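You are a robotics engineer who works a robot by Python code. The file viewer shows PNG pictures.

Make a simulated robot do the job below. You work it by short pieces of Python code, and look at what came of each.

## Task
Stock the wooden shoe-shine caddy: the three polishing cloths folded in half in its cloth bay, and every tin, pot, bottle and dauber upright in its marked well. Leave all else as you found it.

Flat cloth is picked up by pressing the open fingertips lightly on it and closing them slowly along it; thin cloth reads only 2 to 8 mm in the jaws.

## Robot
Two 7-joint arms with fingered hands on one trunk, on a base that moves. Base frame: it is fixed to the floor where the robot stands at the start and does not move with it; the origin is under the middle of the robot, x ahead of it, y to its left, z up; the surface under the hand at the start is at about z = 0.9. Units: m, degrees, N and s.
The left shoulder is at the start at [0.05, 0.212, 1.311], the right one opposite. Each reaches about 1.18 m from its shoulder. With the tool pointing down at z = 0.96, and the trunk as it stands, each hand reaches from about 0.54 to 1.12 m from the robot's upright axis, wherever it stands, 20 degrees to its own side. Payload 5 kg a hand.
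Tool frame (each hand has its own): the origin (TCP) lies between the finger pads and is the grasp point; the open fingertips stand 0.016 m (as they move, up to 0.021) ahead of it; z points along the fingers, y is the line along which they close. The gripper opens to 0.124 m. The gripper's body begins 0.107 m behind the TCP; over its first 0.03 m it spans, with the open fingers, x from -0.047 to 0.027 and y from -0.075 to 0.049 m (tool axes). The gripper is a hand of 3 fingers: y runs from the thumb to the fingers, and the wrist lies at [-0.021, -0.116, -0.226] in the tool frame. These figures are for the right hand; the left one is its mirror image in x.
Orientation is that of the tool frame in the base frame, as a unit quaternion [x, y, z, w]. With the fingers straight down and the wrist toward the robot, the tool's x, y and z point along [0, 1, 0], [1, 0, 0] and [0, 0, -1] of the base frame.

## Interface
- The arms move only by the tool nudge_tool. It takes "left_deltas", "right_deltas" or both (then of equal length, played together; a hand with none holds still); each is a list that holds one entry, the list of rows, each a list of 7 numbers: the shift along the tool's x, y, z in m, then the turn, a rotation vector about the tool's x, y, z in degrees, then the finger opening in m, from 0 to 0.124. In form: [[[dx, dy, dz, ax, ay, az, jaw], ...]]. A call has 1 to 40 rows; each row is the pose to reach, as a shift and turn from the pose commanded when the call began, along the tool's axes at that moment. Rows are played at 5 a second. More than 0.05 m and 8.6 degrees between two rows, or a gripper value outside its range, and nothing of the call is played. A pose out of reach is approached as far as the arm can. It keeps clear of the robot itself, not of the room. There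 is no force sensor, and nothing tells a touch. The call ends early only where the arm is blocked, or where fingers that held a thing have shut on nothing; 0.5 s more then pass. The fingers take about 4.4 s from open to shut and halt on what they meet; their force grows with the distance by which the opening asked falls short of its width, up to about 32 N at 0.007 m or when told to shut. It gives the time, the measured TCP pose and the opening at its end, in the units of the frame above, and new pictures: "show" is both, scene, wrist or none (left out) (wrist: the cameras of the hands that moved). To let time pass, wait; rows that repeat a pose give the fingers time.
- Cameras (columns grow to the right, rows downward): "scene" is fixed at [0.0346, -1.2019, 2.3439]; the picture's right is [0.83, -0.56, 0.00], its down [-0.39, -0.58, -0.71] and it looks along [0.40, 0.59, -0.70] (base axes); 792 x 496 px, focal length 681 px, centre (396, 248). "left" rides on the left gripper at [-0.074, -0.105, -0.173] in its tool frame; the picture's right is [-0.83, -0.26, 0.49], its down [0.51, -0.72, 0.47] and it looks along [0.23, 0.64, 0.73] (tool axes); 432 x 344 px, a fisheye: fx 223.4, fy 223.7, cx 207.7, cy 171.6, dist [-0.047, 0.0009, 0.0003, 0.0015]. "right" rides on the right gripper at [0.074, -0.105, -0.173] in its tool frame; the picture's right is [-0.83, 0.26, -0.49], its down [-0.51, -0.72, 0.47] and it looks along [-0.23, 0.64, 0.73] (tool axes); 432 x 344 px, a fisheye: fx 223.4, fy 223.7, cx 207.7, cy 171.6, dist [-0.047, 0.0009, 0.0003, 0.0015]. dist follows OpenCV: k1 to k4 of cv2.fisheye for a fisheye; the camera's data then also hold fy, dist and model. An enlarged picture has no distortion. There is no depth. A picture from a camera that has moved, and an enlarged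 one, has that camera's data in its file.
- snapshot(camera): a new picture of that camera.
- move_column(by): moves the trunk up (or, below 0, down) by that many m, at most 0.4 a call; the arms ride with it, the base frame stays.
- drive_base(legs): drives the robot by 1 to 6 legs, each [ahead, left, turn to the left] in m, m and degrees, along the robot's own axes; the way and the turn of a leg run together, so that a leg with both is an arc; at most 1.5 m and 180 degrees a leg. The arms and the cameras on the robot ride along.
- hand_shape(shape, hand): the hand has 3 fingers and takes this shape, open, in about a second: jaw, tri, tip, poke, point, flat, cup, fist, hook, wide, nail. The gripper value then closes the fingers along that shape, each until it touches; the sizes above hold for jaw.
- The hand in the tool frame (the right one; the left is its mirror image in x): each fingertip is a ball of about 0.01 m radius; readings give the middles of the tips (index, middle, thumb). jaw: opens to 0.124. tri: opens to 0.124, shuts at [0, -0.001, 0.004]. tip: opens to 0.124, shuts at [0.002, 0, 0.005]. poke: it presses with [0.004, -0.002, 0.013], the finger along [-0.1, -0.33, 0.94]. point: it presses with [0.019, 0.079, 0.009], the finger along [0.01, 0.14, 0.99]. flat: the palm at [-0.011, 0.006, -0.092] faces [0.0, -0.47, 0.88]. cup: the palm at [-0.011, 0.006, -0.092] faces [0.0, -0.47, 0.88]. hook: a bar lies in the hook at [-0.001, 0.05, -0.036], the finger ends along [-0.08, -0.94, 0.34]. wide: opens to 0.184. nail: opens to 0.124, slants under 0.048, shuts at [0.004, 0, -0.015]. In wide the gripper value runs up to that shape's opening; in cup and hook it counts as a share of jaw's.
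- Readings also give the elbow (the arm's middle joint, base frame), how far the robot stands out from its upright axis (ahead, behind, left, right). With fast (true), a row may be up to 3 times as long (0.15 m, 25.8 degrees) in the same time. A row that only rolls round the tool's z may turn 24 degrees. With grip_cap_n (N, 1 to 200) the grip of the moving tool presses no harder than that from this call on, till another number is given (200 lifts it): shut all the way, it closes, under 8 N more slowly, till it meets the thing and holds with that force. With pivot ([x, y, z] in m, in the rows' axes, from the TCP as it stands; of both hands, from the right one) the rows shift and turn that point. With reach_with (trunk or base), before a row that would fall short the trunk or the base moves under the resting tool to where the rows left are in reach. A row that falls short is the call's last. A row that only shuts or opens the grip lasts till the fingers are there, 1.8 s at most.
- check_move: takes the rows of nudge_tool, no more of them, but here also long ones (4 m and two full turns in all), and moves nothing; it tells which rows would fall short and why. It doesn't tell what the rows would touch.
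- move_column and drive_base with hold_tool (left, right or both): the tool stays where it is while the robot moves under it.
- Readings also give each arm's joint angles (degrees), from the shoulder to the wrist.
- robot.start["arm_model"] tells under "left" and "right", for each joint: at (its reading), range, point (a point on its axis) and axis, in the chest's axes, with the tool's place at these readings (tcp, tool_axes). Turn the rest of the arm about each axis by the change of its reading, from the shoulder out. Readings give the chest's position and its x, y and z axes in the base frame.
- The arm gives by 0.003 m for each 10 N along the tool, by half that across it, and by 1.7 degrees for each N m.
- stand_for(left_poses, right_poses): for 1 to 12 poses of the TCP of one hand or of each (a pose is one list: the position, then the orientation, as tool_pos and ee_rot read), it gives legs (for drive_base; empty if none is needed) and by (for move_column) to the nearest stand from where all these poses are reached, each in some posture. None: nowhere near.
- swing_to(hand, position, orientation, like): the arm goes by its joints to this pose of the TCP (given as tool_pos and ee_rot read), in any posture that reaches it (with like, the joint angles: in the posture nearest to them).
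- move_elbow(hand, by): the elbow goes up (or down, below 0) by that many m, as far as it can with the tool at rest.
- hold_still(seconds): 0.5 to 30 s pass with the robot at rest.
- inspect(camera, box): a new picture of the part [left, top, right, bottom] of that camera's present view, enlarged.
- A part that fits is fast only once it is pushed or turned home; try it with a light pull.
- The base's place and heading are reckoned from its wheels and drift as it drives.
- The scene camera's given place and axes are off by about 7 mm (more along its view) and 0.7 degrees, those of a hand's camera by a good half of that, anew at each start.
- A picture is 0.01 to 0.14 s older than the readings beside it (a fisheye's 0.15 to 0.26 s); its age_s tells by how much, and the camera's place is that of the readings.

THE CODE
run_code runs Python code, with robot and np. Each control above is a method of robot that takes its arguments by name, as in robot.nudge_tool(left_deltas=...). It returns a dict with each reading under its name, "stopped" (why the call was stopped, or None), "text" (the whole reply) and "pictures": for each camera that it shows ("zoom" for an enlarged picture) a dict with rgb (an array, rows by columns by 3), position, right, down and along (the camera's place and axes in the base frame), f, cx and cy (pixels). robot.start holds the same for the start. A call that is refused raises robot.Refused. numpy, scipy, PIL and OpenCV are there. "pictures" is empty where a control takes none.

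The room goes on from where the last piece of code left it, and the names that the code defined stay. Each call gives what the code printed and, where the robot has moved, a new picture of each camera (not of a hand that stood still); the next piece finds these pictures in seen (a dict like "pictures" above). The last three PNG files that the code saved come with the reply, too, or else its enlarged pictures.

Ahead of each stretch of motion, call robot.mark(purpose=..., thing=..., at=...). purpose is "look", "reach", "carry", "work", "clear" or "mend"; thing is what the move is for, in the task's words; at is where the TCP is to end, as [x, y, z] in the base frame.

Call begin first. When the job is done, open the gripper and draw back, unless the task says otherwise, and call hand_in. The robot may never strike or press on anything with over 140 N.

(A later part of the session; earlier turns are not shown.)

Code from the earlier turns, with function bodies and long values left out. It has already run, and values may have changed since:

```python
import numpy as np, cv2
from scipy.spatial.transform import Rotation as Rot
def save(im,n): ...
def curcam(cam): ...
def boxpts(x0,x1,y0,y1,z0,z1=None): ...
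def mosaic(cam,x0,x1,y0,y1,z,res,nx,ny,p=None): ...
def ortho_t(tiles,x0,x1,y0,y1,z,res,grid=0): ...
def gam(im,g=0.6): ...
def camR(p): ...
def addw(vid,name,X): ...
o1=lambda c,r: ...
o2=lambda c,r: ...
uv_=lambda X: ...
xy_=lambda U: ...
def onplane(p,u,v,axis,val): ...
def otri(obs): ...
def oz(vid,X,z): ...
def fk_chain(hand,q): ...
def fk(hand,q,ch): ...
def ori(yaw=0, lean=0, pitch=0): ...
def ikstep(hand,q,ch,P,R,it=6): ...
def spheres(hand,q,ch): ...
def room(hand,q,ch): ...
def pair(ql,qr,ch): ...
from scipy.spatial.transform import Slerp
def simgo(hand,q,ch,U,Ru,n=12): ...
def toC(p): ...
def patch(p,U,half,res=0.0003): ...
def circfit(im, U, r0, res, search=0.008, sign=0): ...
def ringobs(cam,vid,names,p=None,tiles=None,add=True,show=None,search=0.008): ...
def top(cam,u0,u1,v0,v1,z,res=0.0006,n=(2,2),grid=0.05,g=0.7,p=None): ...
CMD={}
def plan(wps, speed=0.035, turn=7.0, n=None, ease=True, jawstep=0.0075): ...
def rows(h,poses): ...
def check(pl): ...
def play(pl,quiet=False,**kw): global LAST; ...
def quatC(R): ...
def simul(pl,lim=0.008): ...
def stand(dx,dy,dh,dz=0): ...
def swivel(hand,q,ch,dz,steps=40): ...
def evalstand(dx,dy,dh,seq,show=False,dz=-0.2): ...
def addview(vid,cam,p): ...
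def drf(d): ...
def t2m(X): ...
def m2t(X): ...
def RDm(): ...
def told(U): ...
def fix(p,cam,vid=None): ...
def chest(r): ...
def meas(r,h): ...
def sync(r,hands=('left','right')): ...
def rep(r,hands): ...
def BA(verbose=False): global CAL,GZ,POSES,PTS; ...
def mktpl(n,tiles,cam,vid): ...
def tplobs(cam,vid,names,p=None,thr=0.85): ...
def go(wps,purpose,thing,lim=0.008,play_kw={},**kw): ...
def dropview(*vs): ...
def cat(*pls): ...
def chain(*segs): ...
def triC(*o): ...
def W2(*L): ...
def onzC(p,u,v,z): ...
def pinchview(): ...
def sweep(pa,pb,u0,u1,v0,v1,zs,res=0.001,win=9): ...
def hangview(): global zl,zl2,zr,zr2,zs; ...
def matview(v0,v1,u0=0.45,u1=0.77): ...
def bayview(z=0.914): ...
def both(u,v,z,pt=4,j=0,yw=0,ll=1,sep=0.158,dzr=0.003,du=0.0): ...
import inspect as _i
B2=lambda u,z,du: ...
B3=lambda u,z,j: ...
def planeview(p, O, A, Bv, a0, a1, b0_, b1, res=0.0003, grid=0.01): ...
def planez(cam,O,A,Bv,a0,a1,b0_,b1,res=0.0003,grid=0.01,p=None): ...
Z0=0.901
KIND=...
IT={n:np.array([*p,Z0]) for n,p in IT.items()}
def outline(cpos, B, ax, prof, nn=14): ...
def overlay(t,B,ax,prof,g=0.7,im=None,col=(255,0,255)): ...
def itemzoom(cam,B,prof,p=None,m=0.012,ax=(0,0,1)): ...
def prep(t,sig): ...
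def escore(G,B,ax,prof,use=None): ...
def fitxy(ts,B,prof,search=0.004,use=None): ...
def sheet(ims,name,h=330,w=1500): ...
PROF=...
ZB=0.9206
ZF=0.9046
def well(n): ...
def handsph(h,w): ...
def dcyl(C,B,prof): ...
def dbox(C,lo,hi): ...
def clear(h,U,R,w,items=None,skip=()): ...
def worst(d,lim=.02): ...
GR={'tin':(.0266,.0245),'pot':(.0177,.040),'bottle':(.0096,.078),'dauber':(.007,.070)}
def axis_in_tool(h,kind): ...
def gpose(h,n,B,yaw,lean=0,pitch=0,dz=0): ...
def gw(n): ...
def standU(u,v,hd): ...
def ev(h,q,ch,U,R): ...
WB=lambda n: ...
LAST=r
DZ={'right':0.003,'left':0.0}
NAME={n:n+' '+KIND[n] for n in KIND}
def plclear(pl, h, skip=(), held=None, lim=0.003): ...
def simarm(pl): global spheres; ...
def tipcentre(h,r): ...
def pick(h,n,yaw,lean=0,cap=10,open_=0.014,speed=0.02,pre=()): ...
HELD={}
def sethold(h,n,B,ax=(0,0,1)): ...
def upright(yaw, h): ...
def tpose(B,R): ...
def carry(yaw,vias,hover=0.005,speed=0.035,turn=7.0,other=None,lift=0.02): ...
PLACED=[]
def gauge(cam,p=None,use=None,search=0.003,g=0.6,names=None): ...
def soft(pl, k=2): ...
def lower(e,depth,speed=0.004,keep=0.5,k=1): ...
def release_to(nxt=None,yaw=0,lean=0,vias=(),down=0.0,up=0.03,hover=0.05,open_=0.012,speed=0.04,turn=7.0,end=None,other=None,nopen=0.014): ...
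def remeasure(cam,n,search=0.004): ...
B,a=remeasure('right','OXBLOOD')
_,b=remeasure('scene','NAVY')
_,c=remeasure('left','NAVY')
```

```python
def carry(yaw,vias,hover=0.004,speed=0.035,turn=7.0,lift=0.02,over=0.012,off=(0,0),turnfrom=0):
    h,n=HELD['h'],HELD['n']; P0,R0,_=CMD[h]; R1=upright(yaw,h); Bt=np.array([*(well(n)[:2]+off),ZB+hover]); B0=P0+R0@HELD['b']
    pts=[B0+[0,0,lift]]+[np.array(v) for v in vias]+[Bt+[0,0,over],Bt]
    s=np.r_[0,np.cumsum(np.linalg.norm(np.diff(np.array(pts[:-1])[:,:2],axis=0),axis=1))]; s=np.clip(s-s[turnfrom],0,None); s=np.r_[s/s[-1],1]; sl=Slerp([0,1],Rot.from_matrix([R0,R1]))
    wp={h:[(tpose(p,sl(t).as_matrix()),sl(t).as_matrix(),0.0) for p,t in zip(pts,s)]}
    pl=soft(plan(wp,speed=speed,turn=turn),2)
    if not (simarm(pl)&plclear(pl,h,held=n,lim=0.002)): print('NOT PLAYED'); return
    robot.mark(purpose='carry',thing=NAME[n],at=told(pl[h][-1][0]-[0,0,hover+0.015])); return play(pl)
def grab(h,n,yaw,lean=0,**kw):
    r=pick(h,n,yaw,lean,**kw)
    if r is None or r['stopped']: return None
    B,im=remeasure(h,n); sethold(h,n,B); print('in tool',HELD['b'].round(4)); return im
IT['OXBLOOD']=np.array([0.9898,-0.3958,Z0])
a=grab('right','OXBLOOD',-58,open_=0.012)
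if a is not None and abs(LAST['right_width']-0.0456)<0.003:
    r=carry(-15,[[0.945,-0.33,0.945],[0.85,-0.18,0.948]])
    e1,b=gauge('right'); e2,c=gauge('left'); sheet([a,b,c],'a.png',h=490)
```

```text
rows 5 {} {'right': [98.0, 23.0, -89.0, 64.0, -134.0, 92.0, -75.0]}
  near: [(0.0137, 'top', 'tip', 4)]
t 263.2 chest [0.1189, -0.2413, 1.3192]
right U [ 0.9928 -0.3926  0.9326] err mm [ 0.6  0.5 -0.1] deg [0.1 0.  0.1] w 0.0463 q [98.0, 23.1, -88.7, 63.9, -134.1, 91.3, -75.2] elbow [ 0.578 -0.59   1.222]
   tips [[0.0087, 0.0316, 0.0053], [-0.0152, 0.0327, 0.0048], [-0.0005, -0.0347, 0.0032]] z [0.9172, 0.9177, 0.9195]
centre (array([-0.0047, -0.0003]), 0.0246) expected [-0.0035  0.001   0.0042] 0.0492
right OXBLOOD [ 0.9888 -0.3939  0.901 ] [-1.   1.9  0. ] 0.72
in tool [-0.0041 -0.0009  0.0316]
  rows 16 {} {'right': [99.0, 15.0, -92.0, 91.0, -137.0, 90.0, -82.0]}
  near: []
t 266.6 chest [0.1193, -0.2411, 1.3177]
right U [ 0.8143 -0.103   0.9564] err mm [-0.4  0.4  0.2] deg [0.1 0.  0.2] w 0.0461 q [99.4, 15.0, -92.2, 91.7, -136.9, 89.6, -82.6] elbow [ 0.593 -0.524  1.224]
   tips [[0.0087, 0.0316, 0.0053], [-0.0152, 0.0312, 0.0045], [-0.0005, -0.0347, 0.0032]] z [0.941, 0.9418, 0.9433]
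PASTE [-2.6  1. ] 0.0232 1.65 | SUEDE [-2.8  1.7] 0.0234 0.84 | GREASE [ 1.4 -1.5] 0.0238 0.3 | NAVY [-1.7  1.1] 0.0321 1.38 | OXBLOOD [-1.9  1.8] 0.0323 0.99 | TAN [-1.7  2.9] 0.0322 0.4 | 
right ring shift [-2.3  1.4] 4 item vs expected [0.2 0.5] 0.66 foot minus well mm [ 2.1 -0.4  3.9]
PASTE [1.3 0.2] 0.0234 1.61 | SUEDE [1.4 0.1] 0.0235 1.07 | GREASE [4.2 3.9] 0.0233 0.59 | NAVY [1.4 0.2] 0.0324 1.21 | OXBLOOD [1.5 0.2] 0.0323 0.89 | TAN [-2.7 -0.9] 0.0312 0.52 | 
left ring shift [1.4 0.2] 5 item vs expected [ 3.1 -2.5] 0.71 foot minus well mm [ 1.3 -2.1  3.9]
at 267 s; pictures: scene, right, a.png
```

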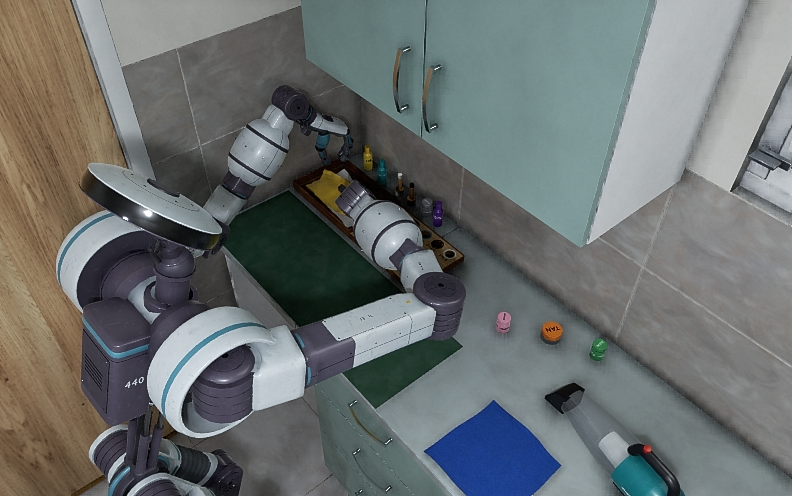

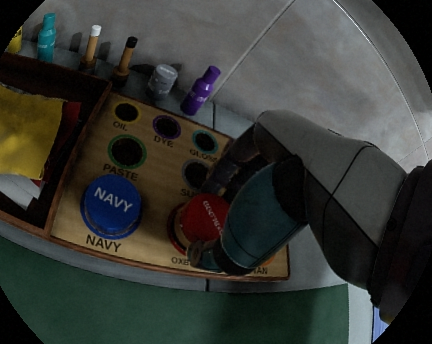

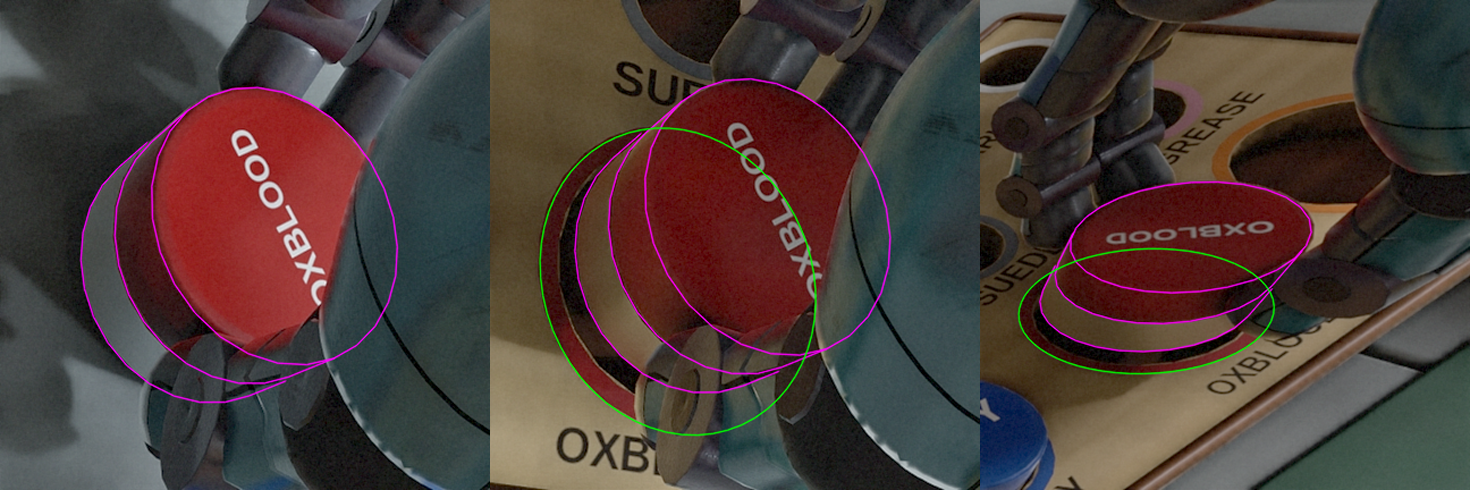

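```python
def gauge2(cams,prior=(0.0,0.002),use=None,name='a.png',h=520,extra=(),search=0.004):
    hd,n=HELD['h'],HELD['n']; P,R=meas(LAST,hd); B=P+R@HELD['b']; A=[[0,0,1/prior[1]]]; y=[prior[0]/prior[1]]; ims=list(extra)
    for c in cams:
        p=curcam(c); e,im=gauge(c,p,use=use,search=search); ims.append(im); o=uv_(fix(p,c)['position']); s=(B-o)[:2]/(o[2]-B[2]); w=1/0.0004
        A+=[[w,0,w*s[0]],[0,w,w*s[1]]]; y+=[w*e[0],w*e[1]]
    x,res,_,_=np.linalg.lstsq(np.array(A),np.array(y),rcond=None); print('=> offset mm',(x[:2]*1000).round(1),'higher by',round(x[2]*1000,1),'chi2',np.round(res,1))
    sheet(ims,name,h=h); return x
x=gauge2(['right','left'],(0.002,0.001))
r=lower(x[:2],0.009)
print(tipcentre('right',r)); e1,a=gauge('right'); e2,b=gauge('left'); sheet([a,b],'a.png',h=600)
```

```text
PASTE [-2.6  1. ] 0.0232 1.65 | SUEDE [-3.1  1.3] 0.0238 0.83 | GREASE [ 1.4 -1.1] 0.0236 0.32 | NAVY [-1.6  1.2] 0.0322 1.38 | OXBLOOD [-2.   1.7] 0.0324 0.99 | TAN [-2.   2.9] 0.032 0.4 | 
right ring shift [-2.3  1.2] 4 item vs expected [0.2 0.5] 0.66 foot minus well mm [ 2.1 -0.2  3.9]
PASTE [1.3 0.2] 0.0234 1.6 | SUEDE [1.4 0.1] 0.0235 1.07 | GREASE [4.5 4. ] 0.0236 0.57 | NAVY [ 1.5 -0. ] 0.0324 1.23 | OXBLOOD [1.5 0.2] 0.0322 0.9 | TAN [-2.7 -0.7] 0.0312 0.51 | 
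left ring shift [1.5 0.2] 5 item vs expected [ 2.9 -2.6] 0.73 foot minus well mm [ 1.  -2.4  3.9]
=> offset mm [0.5 1. ] higher by 3.3 chi2 [5.5]
t 267.9 chest [0.1194, -0.2412, 1.3177]
right U [ 0.8135 -0.1039  0.9428] err mm [-0.5  0.3 -0.4] deg [0.2 0.1 0.1] w 0.0461 q [98.6, 15.0, -92.8, 91.3, -137.6, 88.9, -82.2] elbow [ 0.592 -0.524  1.217]
   tips [[0.0087, 0.0316, 0.0053], [-0.0152, 0.0312, 0.0045], [-0.0005, -0.0347, 0.0032]] z [0.9274, 0.9281, 0.9298]
(array([-0.0027, -0.0006]), 0.0242)
PASTE [-2.3  0.9] 0.0232 1.63 | SUEDE [-2.6  1.9] 0.0233 0.76 | GREASE [3.1 2.4] 0.0235 0.48 | NAVY [-1.4  1. ] 0.032 1.37 | OXBLOOD [-1.5  2.8] 0.0315 0.76 | TAN [-0.6  3.3] 0.0331 0.44 | 
right ring shift [-1.8  1.5] 4 item vs expected [0.4 0.1] 0.65 foot minus well mm [ 1.  -1.7 -9.7]
PASTE [ 1.6 -0.1] 0.0234 1.59 | SUEDE [ 1.6 -0.3] 0.0236 0.91 | GREASE [4.6 2.9] 0.0227 0.66 | NAVY [ 1.7 -0.2] 0.0324 1.25 | OXBLOOD [ 1.7 -0.5] 0.0326 0.77 | TAN [-2.4 -1.4] 0.0313 0.54 | 
left ring shift [ 1.6 -0.3] 4 item vs expected [ 3.4 -3.4] 0.62 foot minus well mm [ 0.5 -3.5 -9.7]
at 268 s; pictures: scene, right, a.png
```

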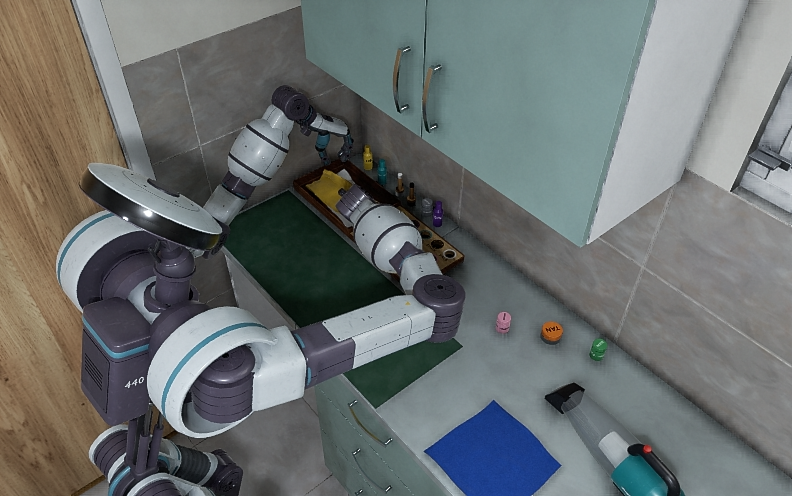

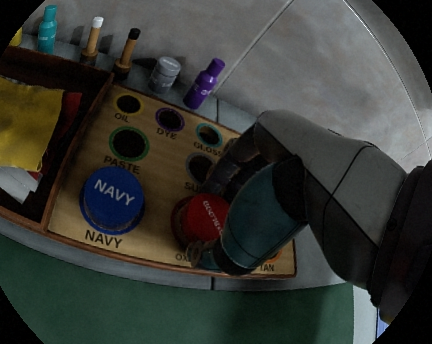

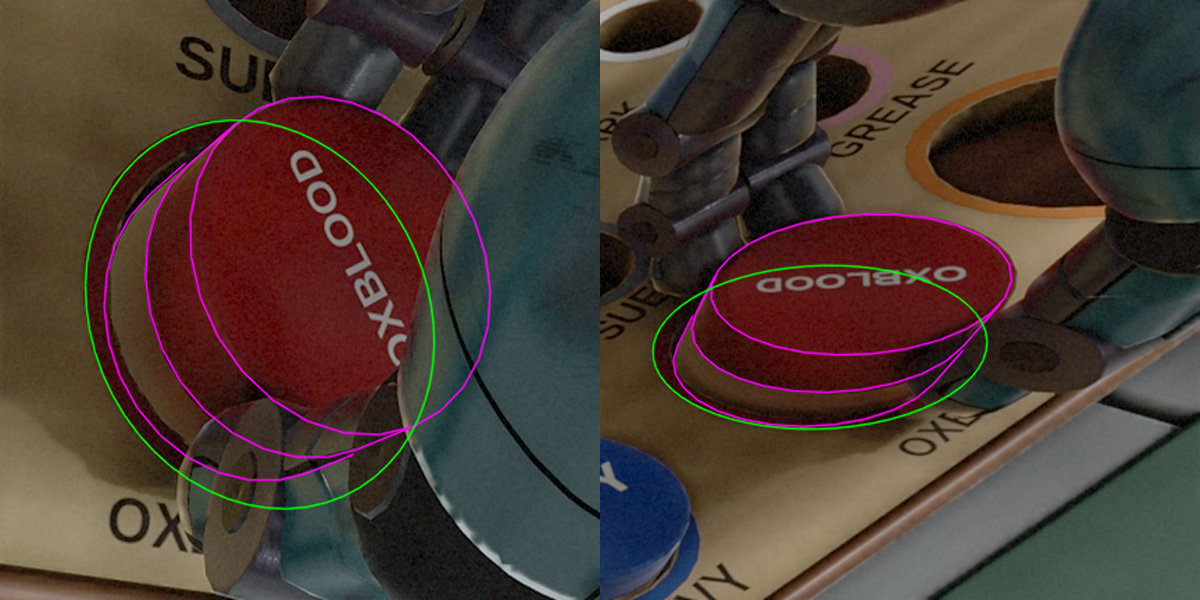

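```python
src=_i.getsource(release_to).replace("p1={h:([(U,Rc,0.0)] if down else [])+[(U,Rc,w)]}","m=int(np.ceil(down/0.004)); p1={h:[(Pc-[0,0,down*(i+1)/m],Rc,0.0) for i in range(m)]+[(U,Rc,w)]}")
SRC={'release_to':src}; exec(src)
r=release_to('TAN',-35,vias=[[0.86,-0.30,1.0],[0.925,-0.52,1.0]],down=0.0065,speed=0.045)
B,a=remeasure('right','TAN'); _,b=remeasure('scene','OXBLOOD'); _,c=remeasure('left','OXBLOOD'); sheet([a,b,c],'a.png',h=400)
```

```text
rows 19 {} {'right': [101.0, 51.0, -89.0, 84.0, -131.0, 74.0, -101.0]}
  near: [(-0.0025, 'block', 'tip', 2)]
  near: []
opened 0.065 err [0.4 0.8 1.6]
STOPPED stopped in row 3 (right hand): the held thing left the tool; the commanded pose is now the measured one
t 270.8 chest [0.1189, -0.2414, 1.3177]
right U [ 0.8147 -0.1051  0.9686] err mm [-136.9  496.9  -14.1] deg [ 0.4  0.  20.1] w 0.0612 q [100.2, 15.4, -91.9, 92.2, -136.0, 90.0, -82.8] elbow [ 0.594 -0.526  1.231]
   tips [[0.0081, 0.0413, 0.0053], [-0.0158, 0.0399, 0.0031], [-0.0002, -0.043, 0.0034]] z [0.9532, 0.9553, 0.9553]
right TAN [ 0.9488 -0.6101  0.901 ] [-1.6 -4.7  0. ] 0.21
scene OXBLOOD [ 0.8171 -0.1119  0.9046] [ 4.4 -4.8  0. ] 0.2
left OXBLOOD [ 0.8145 -0.1102  0.9046] [ 1.9 -3.2  0. ] 0.66
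at 271 s; pictures: scene, right, a.png
```

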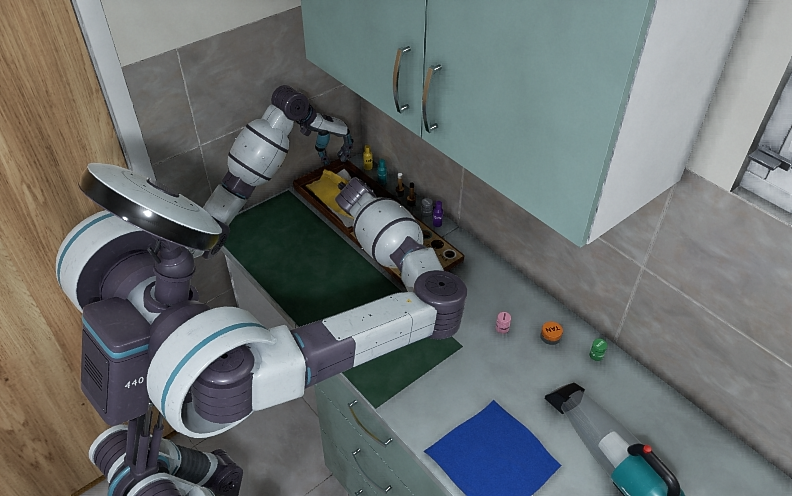

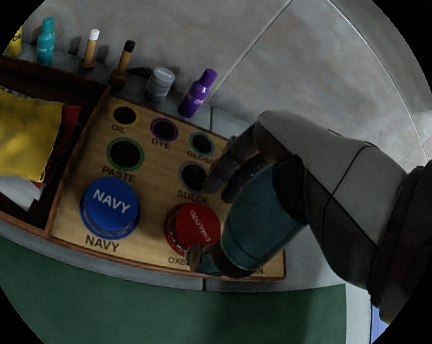

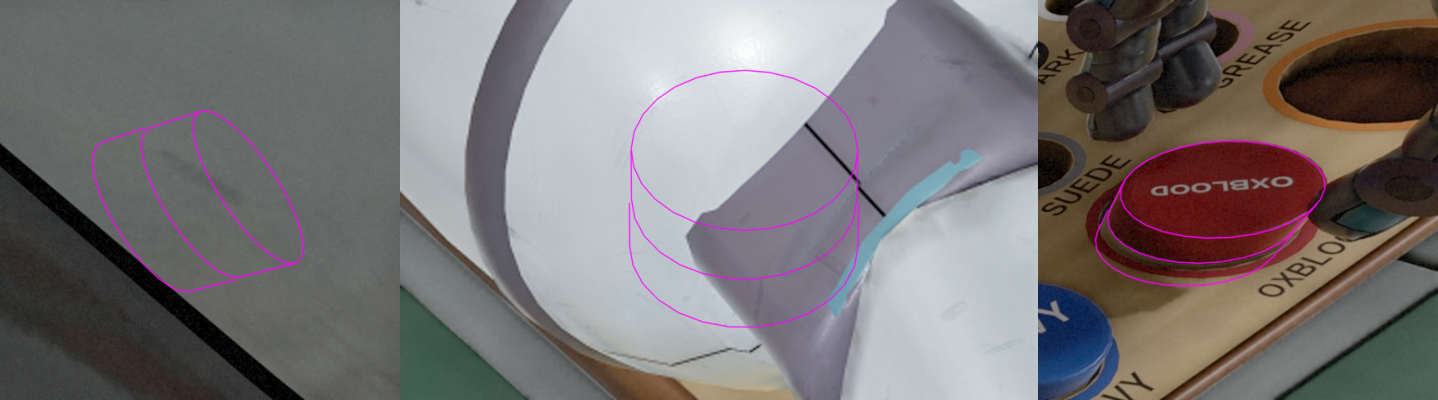

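```python
sync(LAST,['right']); CMD['right'][2]=0.0612
def goto_hover(h,nxt,yaw,lean=0,vias=(),hover=0.05,nopen=0.014,speed=0.045,turn=7.0):
    Pc,Rc,w=CMD[h]; Un,Rn=gpose(h,nxt,IT[nxt],yaw,lean,dz=DZ[h]+hover); wn=gw(nxt)+nopen
    pts=[Pc]+[np.array(v) for v in vias]+[Un]; s=np.r_[0,np.cumsum(np.linalg.norm(np.diff(np.array(pts)[:,:2],axis=0),axis=1))]; s/=s[-1]; sl=Slerp([0,1],Rot.from_matrix([Rc,Rn]))
    pl=soft(plan({h:[(p,sl(t).as_matrix(),w+(wn-w)*t) for p,t in zip(pts[1:],s[1:])]},speed=speed,turn=turn,jawstep=0.0054),1)
    if not (simarm(pl)&plclear(pl,h)): print('NOT PLAYED'); return
    robot.mark(purpose='reach',thing=NAME[nxt],at=told(Un)); return play(pl)
r=goto_hover('right','TAN',-35,vias=[[0.86,-0.30,1.0],[0.925,-0.52,1.0]])
B,a=remeasure('right','TAN'); _,b=remeasure('scene','OXBLOOD'); _,c=remeasure('left','OXBLOOD'); sheet([a,b,c],'a.png',h=400)
```

```text
rows 16 {} {'right': [101.0, 51.0, -89.0, 84.0, -131.0, 74.0, -100.0]}
  near: []
t 274.4 chest [0.1193, -0.241, 1.3177]
right U [ 0.9523 -0.6019  0.9827] err mm [0.8 0.1 0. ] deg [-0.1  0.5  0.2] w 0.0629 q [101.0, 50.4, -88.8, 83.5, -131.2, 74.3, -101.2] elbow [ 0.475 -0.788  1.26 ]
   tips [[0.0081, 0.0413, 0.0053], [-0.0167, 0.0412, 0.005], [-0.0001, -0.0415, 0.0036]] z [0.9671, 0.9676, 0.9693]
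right TAN [ 0.9496 -0.6057  0.901 ] [-0.8 -0.2  0. ] 0.84
scene OXBLOOD [ 0.8134 -0.107   0.9046] [0.8 0.1 0. ] 0.77
left OXBLOOD [ 0.8147 -0.1098  0.9046] [ 2.  -2.8  0. ] 0.76
at 274 s; pictures: scene, right, a.png
```

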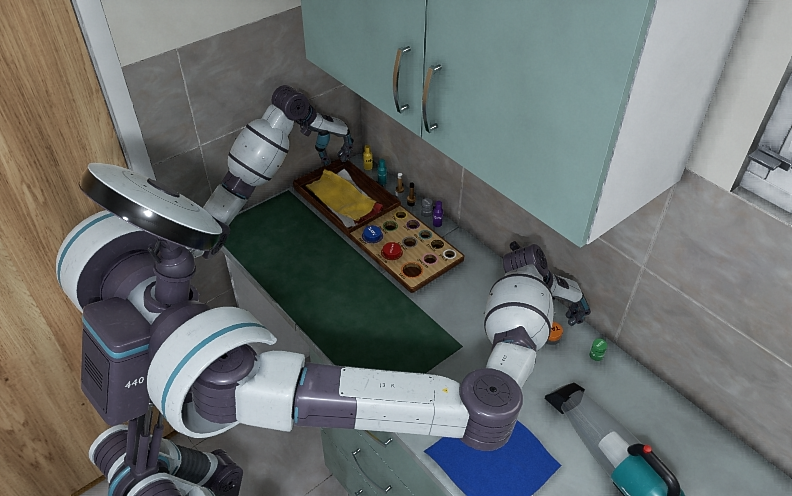

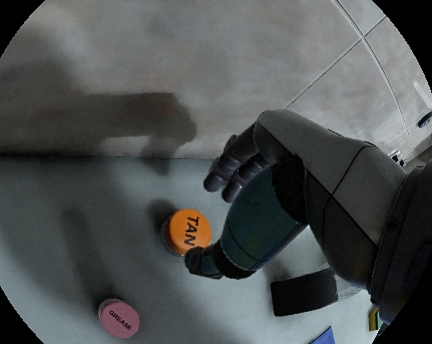

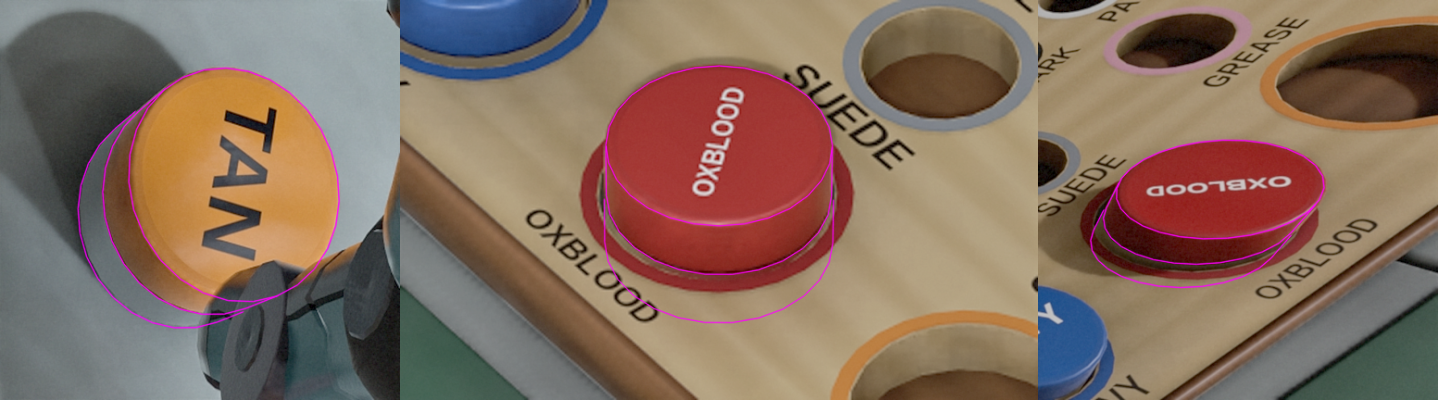

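```python
ZF=0.9056; GR['tin']=(.0266,.0272); IT['TAN']=np.array([0.9496,-0.6057,Z0])
a=grab('right','TAN',-35)
if a is not None and abs(LAST['right_width']-0.0456)<0.003:
    r=carry(-15,[[0.93,-0.50,0.96],[0.85,-0.29,0.952]],lift=0.025,hover=0.002,speed=0.04)
    x=gauge2(['right','left'],(0.003,0.001),extra=[a],h=490)
```

```text
rows 4 {} {'right': [98.0, 50.0, -90.0, 82.0, -134.0, 71.0, -99.0]}
  near: []
t 277.0 chest [0.1194, -0.2412, 1.3177]
right U [ 0.9513 -0.6015  0.9355] err mm [0.6 0.7 0.1] deg [-0.1  0.3  0.2] w 0.0466 q [97.8, 49.6, -89.7, 82.1, -133.4, 71.3, -99.3] elbow [ 0.475 -0.783  1.241]
   tips [[0.0092, 0.0335, 0.0048], [-0.016, 0.0318, 0.0056], [-0.0002, -0.0341, 0.0028]] z [0.9206, 0.9199, 0.9228]
centre (array([-0.0012,  0.0005]), 0.0246) expected [-0.0035  0.001   0.0042] 0.0492
right TAN [ 0.9482 -0.6056  0.901 ] [-1.4  0.1  0. ] 0.7
in tool [-0.005  -0.0001  0.0345]
  rows 18 {} {'right': [99.0, 25.0, -92.0, 99.0, -137.0, 88.0, -85.0]}
  near: []
t 281.0 chest [0.1191, -0.2413, 1.3181]
right U [ 0.8147 -0.1935  0.9568] err mm [ 0.4  0.3 -0.3] deg [-0.2  0.2  0.2] w 0.0458 q [99.1, 25.1, -92.0, 99.2, -137.3, 88.4, -84.9] elbow [ 0.575 -0.606  1.227]
   tips [[0.009, 0.032, 0.0047], [-0.0156, 0.0312, 0.0054], [-0.0002, -0.0341, 0.0028]] z [0.9419, 0.9414, 0.9442]
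SUEDE [-0.7  0.2] 0.0234 1.09 | GREASE [-1.   0.2] 0.0236 0.79 | OXBLOOD [-0.4  0.3] 0.0322 1.44 | TAN [-0.7  1.1] 0.032 0.74 | 
right ring shift [-0.7  0.2] 4 item vs expected [-0.1  0.4] 0.61 foot minus well mm [0.9 0.3 1.4]
SUEDE [ 1.6 -0.6] 0.0235 1.03 | GREASE [ 1.8 -0.9] 0.0236 0.77 | OXBLOOD [ 1.7 -0.9] 0.0324 1.19 | TAN [ 2.2 -1. ] 0.0325 0.54 | 
left ring shift [ 1.7 -0.9] 4 item vs expected [ 1.9 -2.6] 0.73 foot minus well mm [ 0.5 -1.6  1.4]
=> offset mm [-0.2  1.8] higher by 2.9 chi2 [0.]
at 281 s; pictures: scene, right, a.png
```

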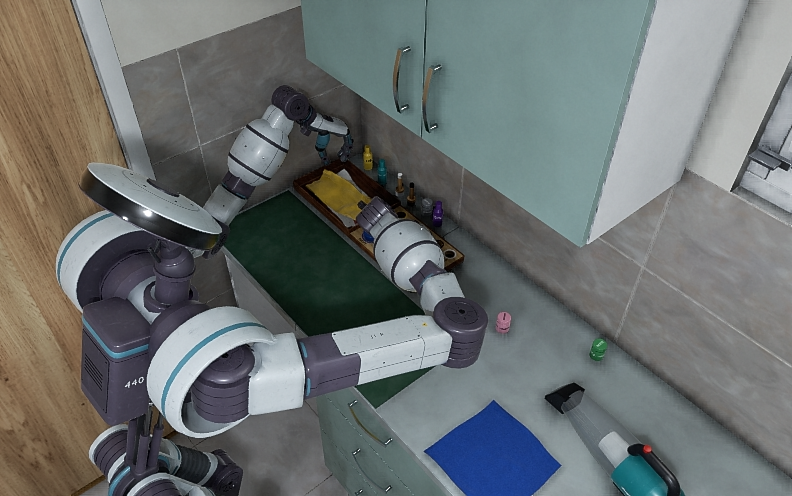

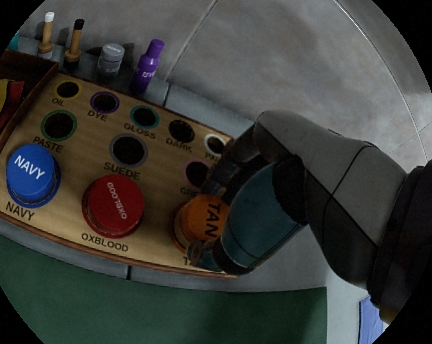

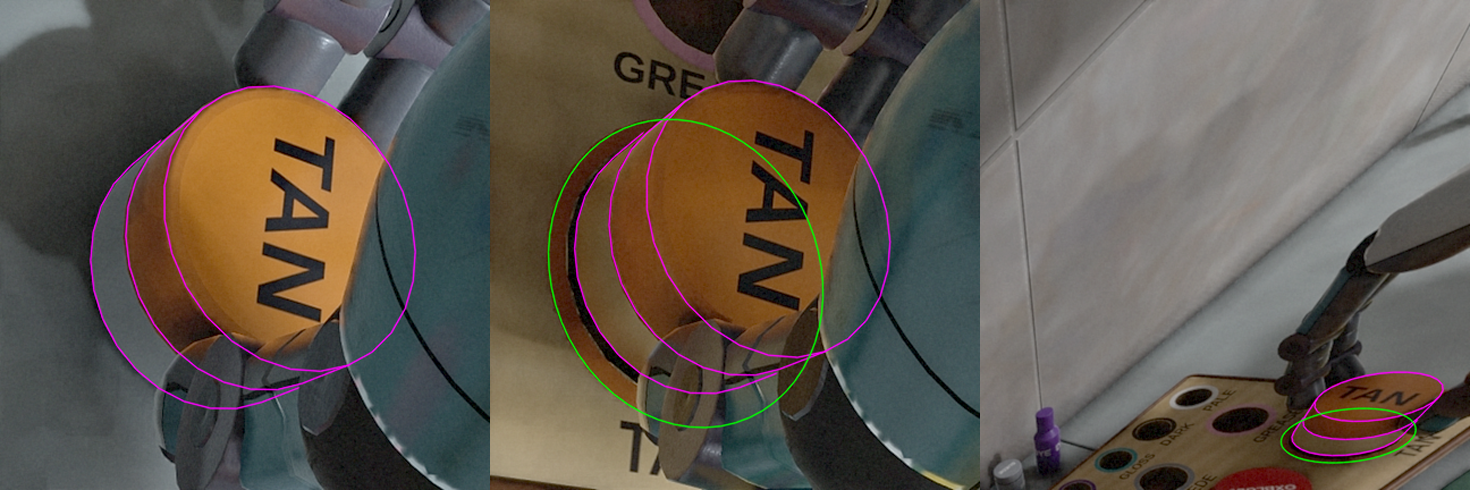

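```python
def lower(x,depth,speed=0.0045,keep=0.8):
    # x: measured (du,dv,dz) of the foot against well centre and expected height
    h,n=HELD['h'],HELD['n']; P,R=meas(LAST,h); Pc,Rc,_=CMD[h]
    if len(x)>2: HELD['b']=HELD['b']+R.T@[0,0,x[2]]
    B=P+R@HELD['b']; Bc=Pc+Rc@HELD['b']; lag=B-Bc
    Bt=np.array([*(B[:2]-np.array(x[:2])-keep*lag[:2]),ZB-depth]); U=Bt-Rc@HELD['b']; p=[]
    if Bc[2]>ZB+0.002:
        p=[(np.array([*U[:2],Pc[2]-(Bc[2]-ZB-0.002)*0.7]),Rc,0.0)]
    z0=p[0][0][2] if p else Pc[2]; m=max(1,int(np.ceil((z0-U[2])/speed)))
    p+=[(np.array([*U[:2],z0+(U[2]-z0)*(i+1)/m]),Rc,0.0) for i in range(m)]
    pl=soft({h:p},1); plclear(pl,h,held=n)
    robot.mark(purpose='carry',thing=NAME[n],at=told(U)); return play(pl)
r=lower([0,0.0014,0.0029],0.012)
_,a=gauge('right'); _,b=gauge('left'); sheet([a,b],'a.png',h=600)
```

```text
near: [(0.0009, 'block', 'tip', 5)]
t 282.4 chest [0.1192, -0.2412, 1.3181]
right U [ 0.8146 -0.1946  0.9402] err mm [ 0.2  0.5 -0. ] deg [-0.2  0.2  0.2] w 0.0458 q [98.1, 25.1, -92.7, 98.7, -138.4, 87.4, -84.5] elbow [ 0.573 -0.606  1.219]
   tips [[0.009, 0.032, 0.0047], [-0.0156, 0.0312, 0.0054], [-0.0002, -0.0341, 0.0028]] z [0.9253, 0.9248, 0.9276]
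SUEDE [-1.2  0.9] 0.0233 1.07 | GREASE [-1.4  1.5] 0.0232 0.73 | OXBLOOD [-0.8  0.9] 0.0322 1.39 | TAN [ 0.5 -1.7] 0.0311 0.68 | 
right ring shift [-1.2  0.9] 3 item vs expected [-1.9  1.8] 0.58 foot minus well mm [ -0.4   0.  -12.3]
SUEDE [ 1.7 -0.1] 0.0235 1.03 | GREASE [-1.8  3. ] 0.0229 0.8 | OXBLOOD [ 1.8 -0. ] 0.0322 1.18 | TAN [-3.  -0.4] 0.0322 0.47 | 
left ring shift [ 1.7 -0.1] 3 item vs expected [ 2.1 -0.3] 0.64 foot minus well mm [  0.7  -1.1 -12.3]
at 282 s; pictures: scene, right, a.png
```

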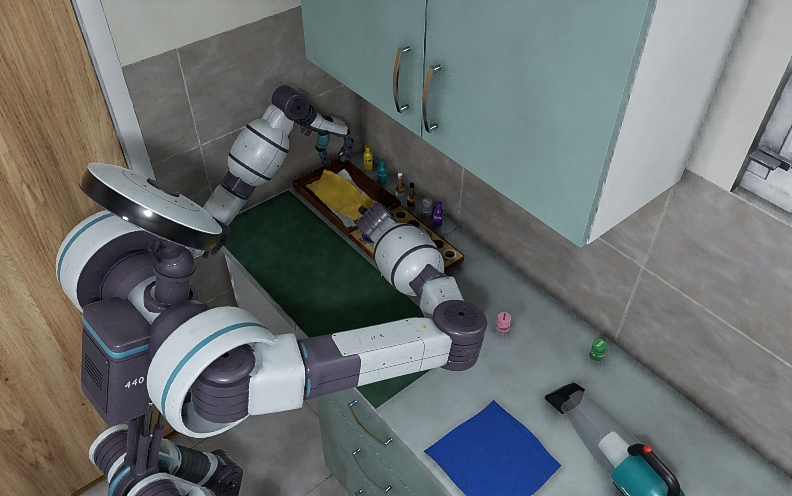

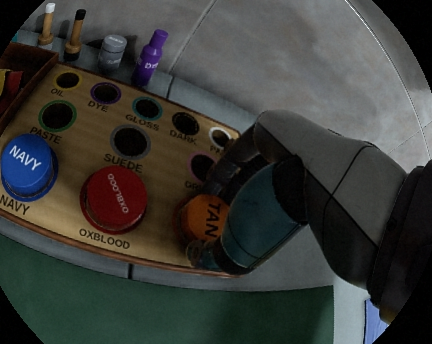

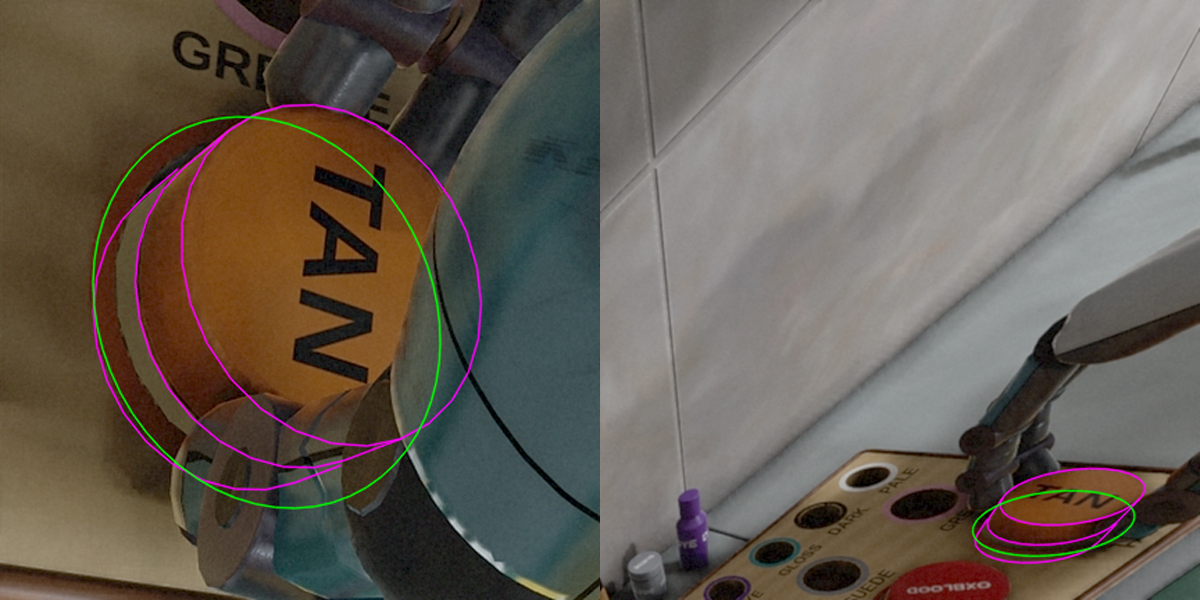

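```python
GR['pot']=(.0177,.042)
r=release_to('GREASE',-20,vias=[[0.835,-0.33,0.995]],down=0.0015,speed=0.045,hover=0.04)
B,a=remeasure('right','GREASE'); _,b=remeasure('scene','TAN'); _,c=remeasure('right','TAN'); sheet([a,b,c],'a.png',h=400)
```

```text
rows 12 {} {'right': [101.0, 53.0, -90.0, 102.0, -133.0, 75.0, -101.0]}
  near: [(-0.0006, 'block', 'tip', 1)]
  near: []
opened 0.0617 err [ 0.3  0.3 -0.2]
t 286.7 chest [0.1197, -0.241, 1.3173]
right U [ 0.8712 -0.4997  0.9903] err mm [0.7 0.1 0.1] deg [-0.3 -0.   0.2] w 0.0432 q [101.7, 53.3, -90.5, 101.7, -132.9, 74.7, -100.9] elbow [ 0.459 -0.805  1.265]
   tips [[0.0081, 0.0321, 0.005], [-0.0159, 0.0315, 0.0044], [0.0002, -0.0333, 0.0042]] z [0.9753, 0.976, 0.976]
right GREASE [ 0.8704 -0.5037  0.901 ] [-0.1 -0.1  0. ] 0.79
scene TAN [ 0.8137 -0.1991  0.9056] [ 0.9 -0.4  0. ] 0.78
Traceback (most recent call last):
  File "code130", line 21, in remeasure
    t=itemzoom(cam,IT[n],PROF[KIND[n]]); B,s=fitxy([t],IT[n],PROF[KIND[n]],search); print(cam,n,B.round(4),((B-IT[n])*1000).round(1),round(s,2)); return B,overlay(t,B,(0,0,1),PROF[KIND[n]],0.6)
  File "code116", line 26, in itemzoom
    return fix(zoomat(cam,pts,fix(p,cam),1),cam)
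               ~~~~~~^^^^^^^^^^^^^^^^^^^^^^
  File "code5", line 9, in zoomat
    return zoom(cam,[l,t,r,b])
  File "code3", line 27, in zoom
    def zoom(cam,box): return robot.inspect(camera=cam,box=[int(b) for b in box])['pictures']['zoom']
                              ~~~~~~~~~~~~~^^^^^^^^^^^^^^^^^^^^^^^^^^^^^^^^^^^^^^
Refused: -23 is not a number from 0 to 432
at 287 s; pictures: scene, right, 1108_zoom.png, 1110_zoom.png
```

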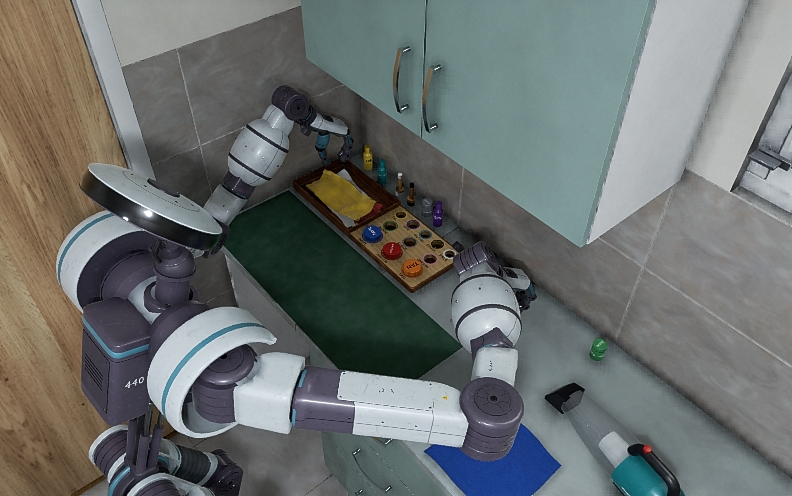

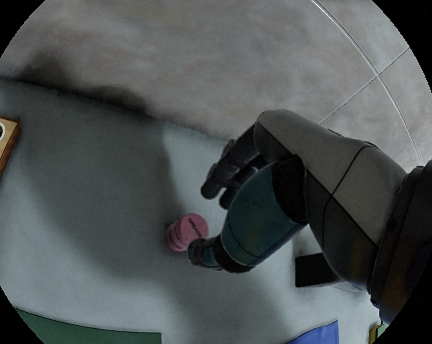

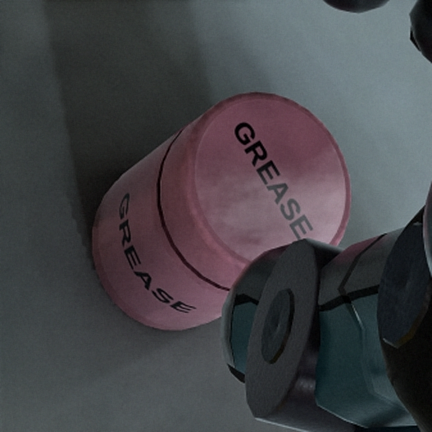

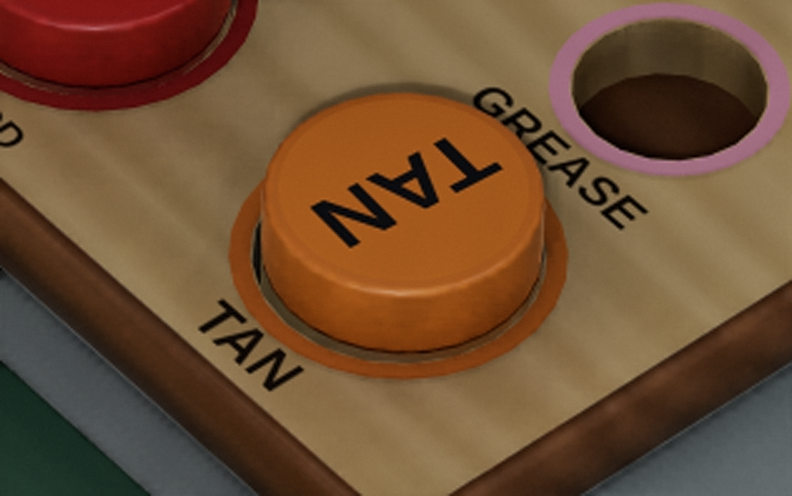

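```python
IT['GREASE']=np.array([0.8704,-0.5037,Z0])
a=grab('right','GREASE',-20)
if a is not None and 0.022<LAST['right_width']<0.034:
    r=carry(-20,[[0.878,-0.33,0.942]],lift=0.022,hover=0.002,speed=0.04,off=(0,-0.001))
    x=gauge2(['right','left'],(0.0025,0.001),extra=[a],h=490)
```

```text
rows 4 {} {'right': [99.0, 53.0, -92.0, 101.0, -135.0, 72.0, -99.0]}
  near: []
t 289.2 chest [0.1195, -0.2412, 1.3173]
right U [ 0.8709 -0.4999  0.9501] err mm [ 0.6  0.1 -0.1] deg [-0.2 -0.1  0.2] w 0.0262 q [98.7, 52.7, -91.4, 100.5, -135.7, 72.3, -99.3] elbow [ 0.459 -0.801  1.248]
   tips [[0.0086, 0.0235, 0.0049], [-0.0159, 0.0223, 0.0049], [0.0004, -0.0261, 0.0033]] z [0.9353, 0.9353, 0.9367]
centre (array([-0.0025, -0.0001]), 0.0161) expected [-0.0035  0.0014  0.0042] 0.0306
right GREASE [ 0.8686 -0.5036  0.901 ] [-1.8  0.1  0. ] 0.75
in tool [-0.0041 -0.001   0.0491]
  rows 14 {} {'right': [101.0, 22.0, -91.0, 88.0, -136.0, 87.0, -87.0]}
  near: []
t 292.2 chest [0.1197, -0.2409, 1.3169]
right U [ 0.8856 -0.1957  0.9719] err mm [0.8 0.2 0.2] deg [-0.1  0.1  0.2] w 0.0262 q [101.1, 21.5, -91.2, 87.6, -135.3, 86.3, -87.4] elbow [ 0.585 -0.577  1.239]
   tips [[0.0086, 0.0235, 0.0049], [-0.0151, 0.0235, 0.0053], [-0.0006, -0.0245, 0.0039]] z [0.957, 0.9567, 0.958]
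GLOSS [-1.1  0.9] 0.0203 1.81 | DARK [-1.2  1.2] 0.0193 2.28 | PALE [-1.3  1.4] 0.0195 0.91 | SUEDE [-0.7  0.9] 0.0233 1.11 | GREASE [ 2.2 -0.3] 0.0223 0.72 | OXBLOOD [-0.3  1. ] 0.0322 1.89 | TAN [-0.4  1.5] 0.0322 0.96 | 
right ring shift [-0.9  1.1] 6 item vs expected [-0.9 -0.2] 0.8 foot minus well mm [ 0.8 -2.1  1.9]
GLOSS [1.7 0. ] 0.0204 1.62 | DARK [ 1.8 -0.2] 0.0195 2.07 | PALE [ 1.8 -0.3] 0.0197 1.31 | SUEDE [ 1.6 -0. ] 0.0235 1.03 | GREASE [ 3.6 -3.4] 0.0223 0.73 | OXBLOOD [ 1.6 -0.3] 0.0324 1.17 | TAN [ 1.8 -0.7] 0.0324 0.71 | 
left ring shift [ 1.7 -0.2] 6 item vs expected [ 2.2 -3.1] 0.68 foot minus well mm [ 1.3 -3.7  1.9]
=> offset mm [ 0.1 -0.9] higher by 2.4 chi2 [0.1]
at 292 s; pictures: scene, right, a.png
```

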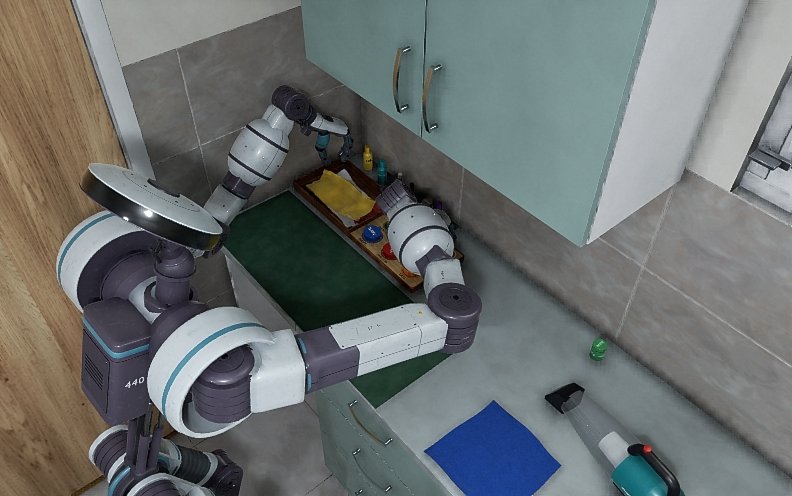

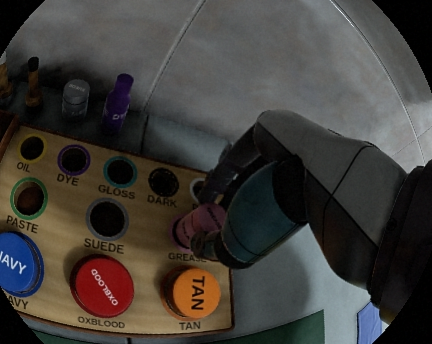

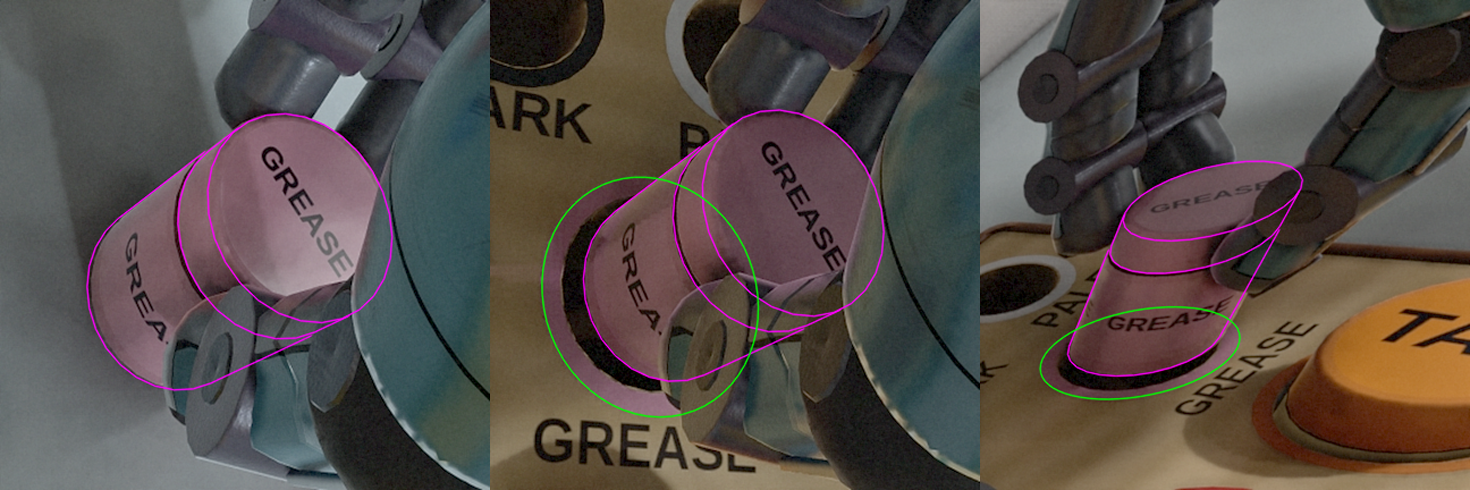

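```python
r=lower([0.0002,-0.0009,0.0024],0.0125)
_,a=gauge('right'); _,b=gauge('left'); sheet([a,b],'a.png',h=500)
```

```text
near: []
t 293.7 chest [0.1194, -0.2411, 1.317]
right U [ 0.8845 -0.195   0.9557] err mm [-0.3  0.   0.9] deg [-0.1  0.1  0.2] w 0.0262 q [100.1, 21.3, -91.8, 87.1, -136.2, 85.4, -86.8] elbow [ 0.584 -0.575  1.231]
   tips [[0.0086, 0.0235, 0.0049], [-0.0149, 0.0217, 0.0057], [-0.0006, -0.0245, 0.0039]] z [0.9408, 0.9401, 0.9418]
GLOSS [-0.6  0.7] 0.0204 1.81 | DARK [-0.6  0.8] 0.0195 2.27 | PALE [-0.6  0.8] 0.0196 0.68 | SUEDE [-0.4  0.8] 0.0235 1.11 | GREASE [ 0.2 -2.7] 0.0228 0.55 | OXBLOOD [-0.4  0.9] 0.0324 1.88 | TAN [-0.5  1. ] 0.0324 0.91 | 
right ring shift [-0.5  0.8] 6 item vs expected [-1.2  0.4] 0.66 foot minus well mm [ -1.1  -0.5 -11.9]
GLOSS [ 1.6 -0.2] 0.0203 1.61 | DARK [ 1.7 -0.4] 0.0194 2.05 | PALE [ 1.6 -0.5] 0.0197 0.9 | SUEDE [ 1.5 -0.2] 0.0235 1.02 | GREASE [-0.6 -4.1] 0.023 0.54 | OXBLOOD [ 1.6 -0.6] 0.0325 1.15 | TAN [ 1.8 -1.1] 0.0325 0.71 | 
left ring shift [ 1.6 -0.4] 6 item vs expected [0.4 1.2] 0.52 foot minus well mm [ -1.6   1.5 -11.9]
at 294 s; pictures: scene, right, a.png
```

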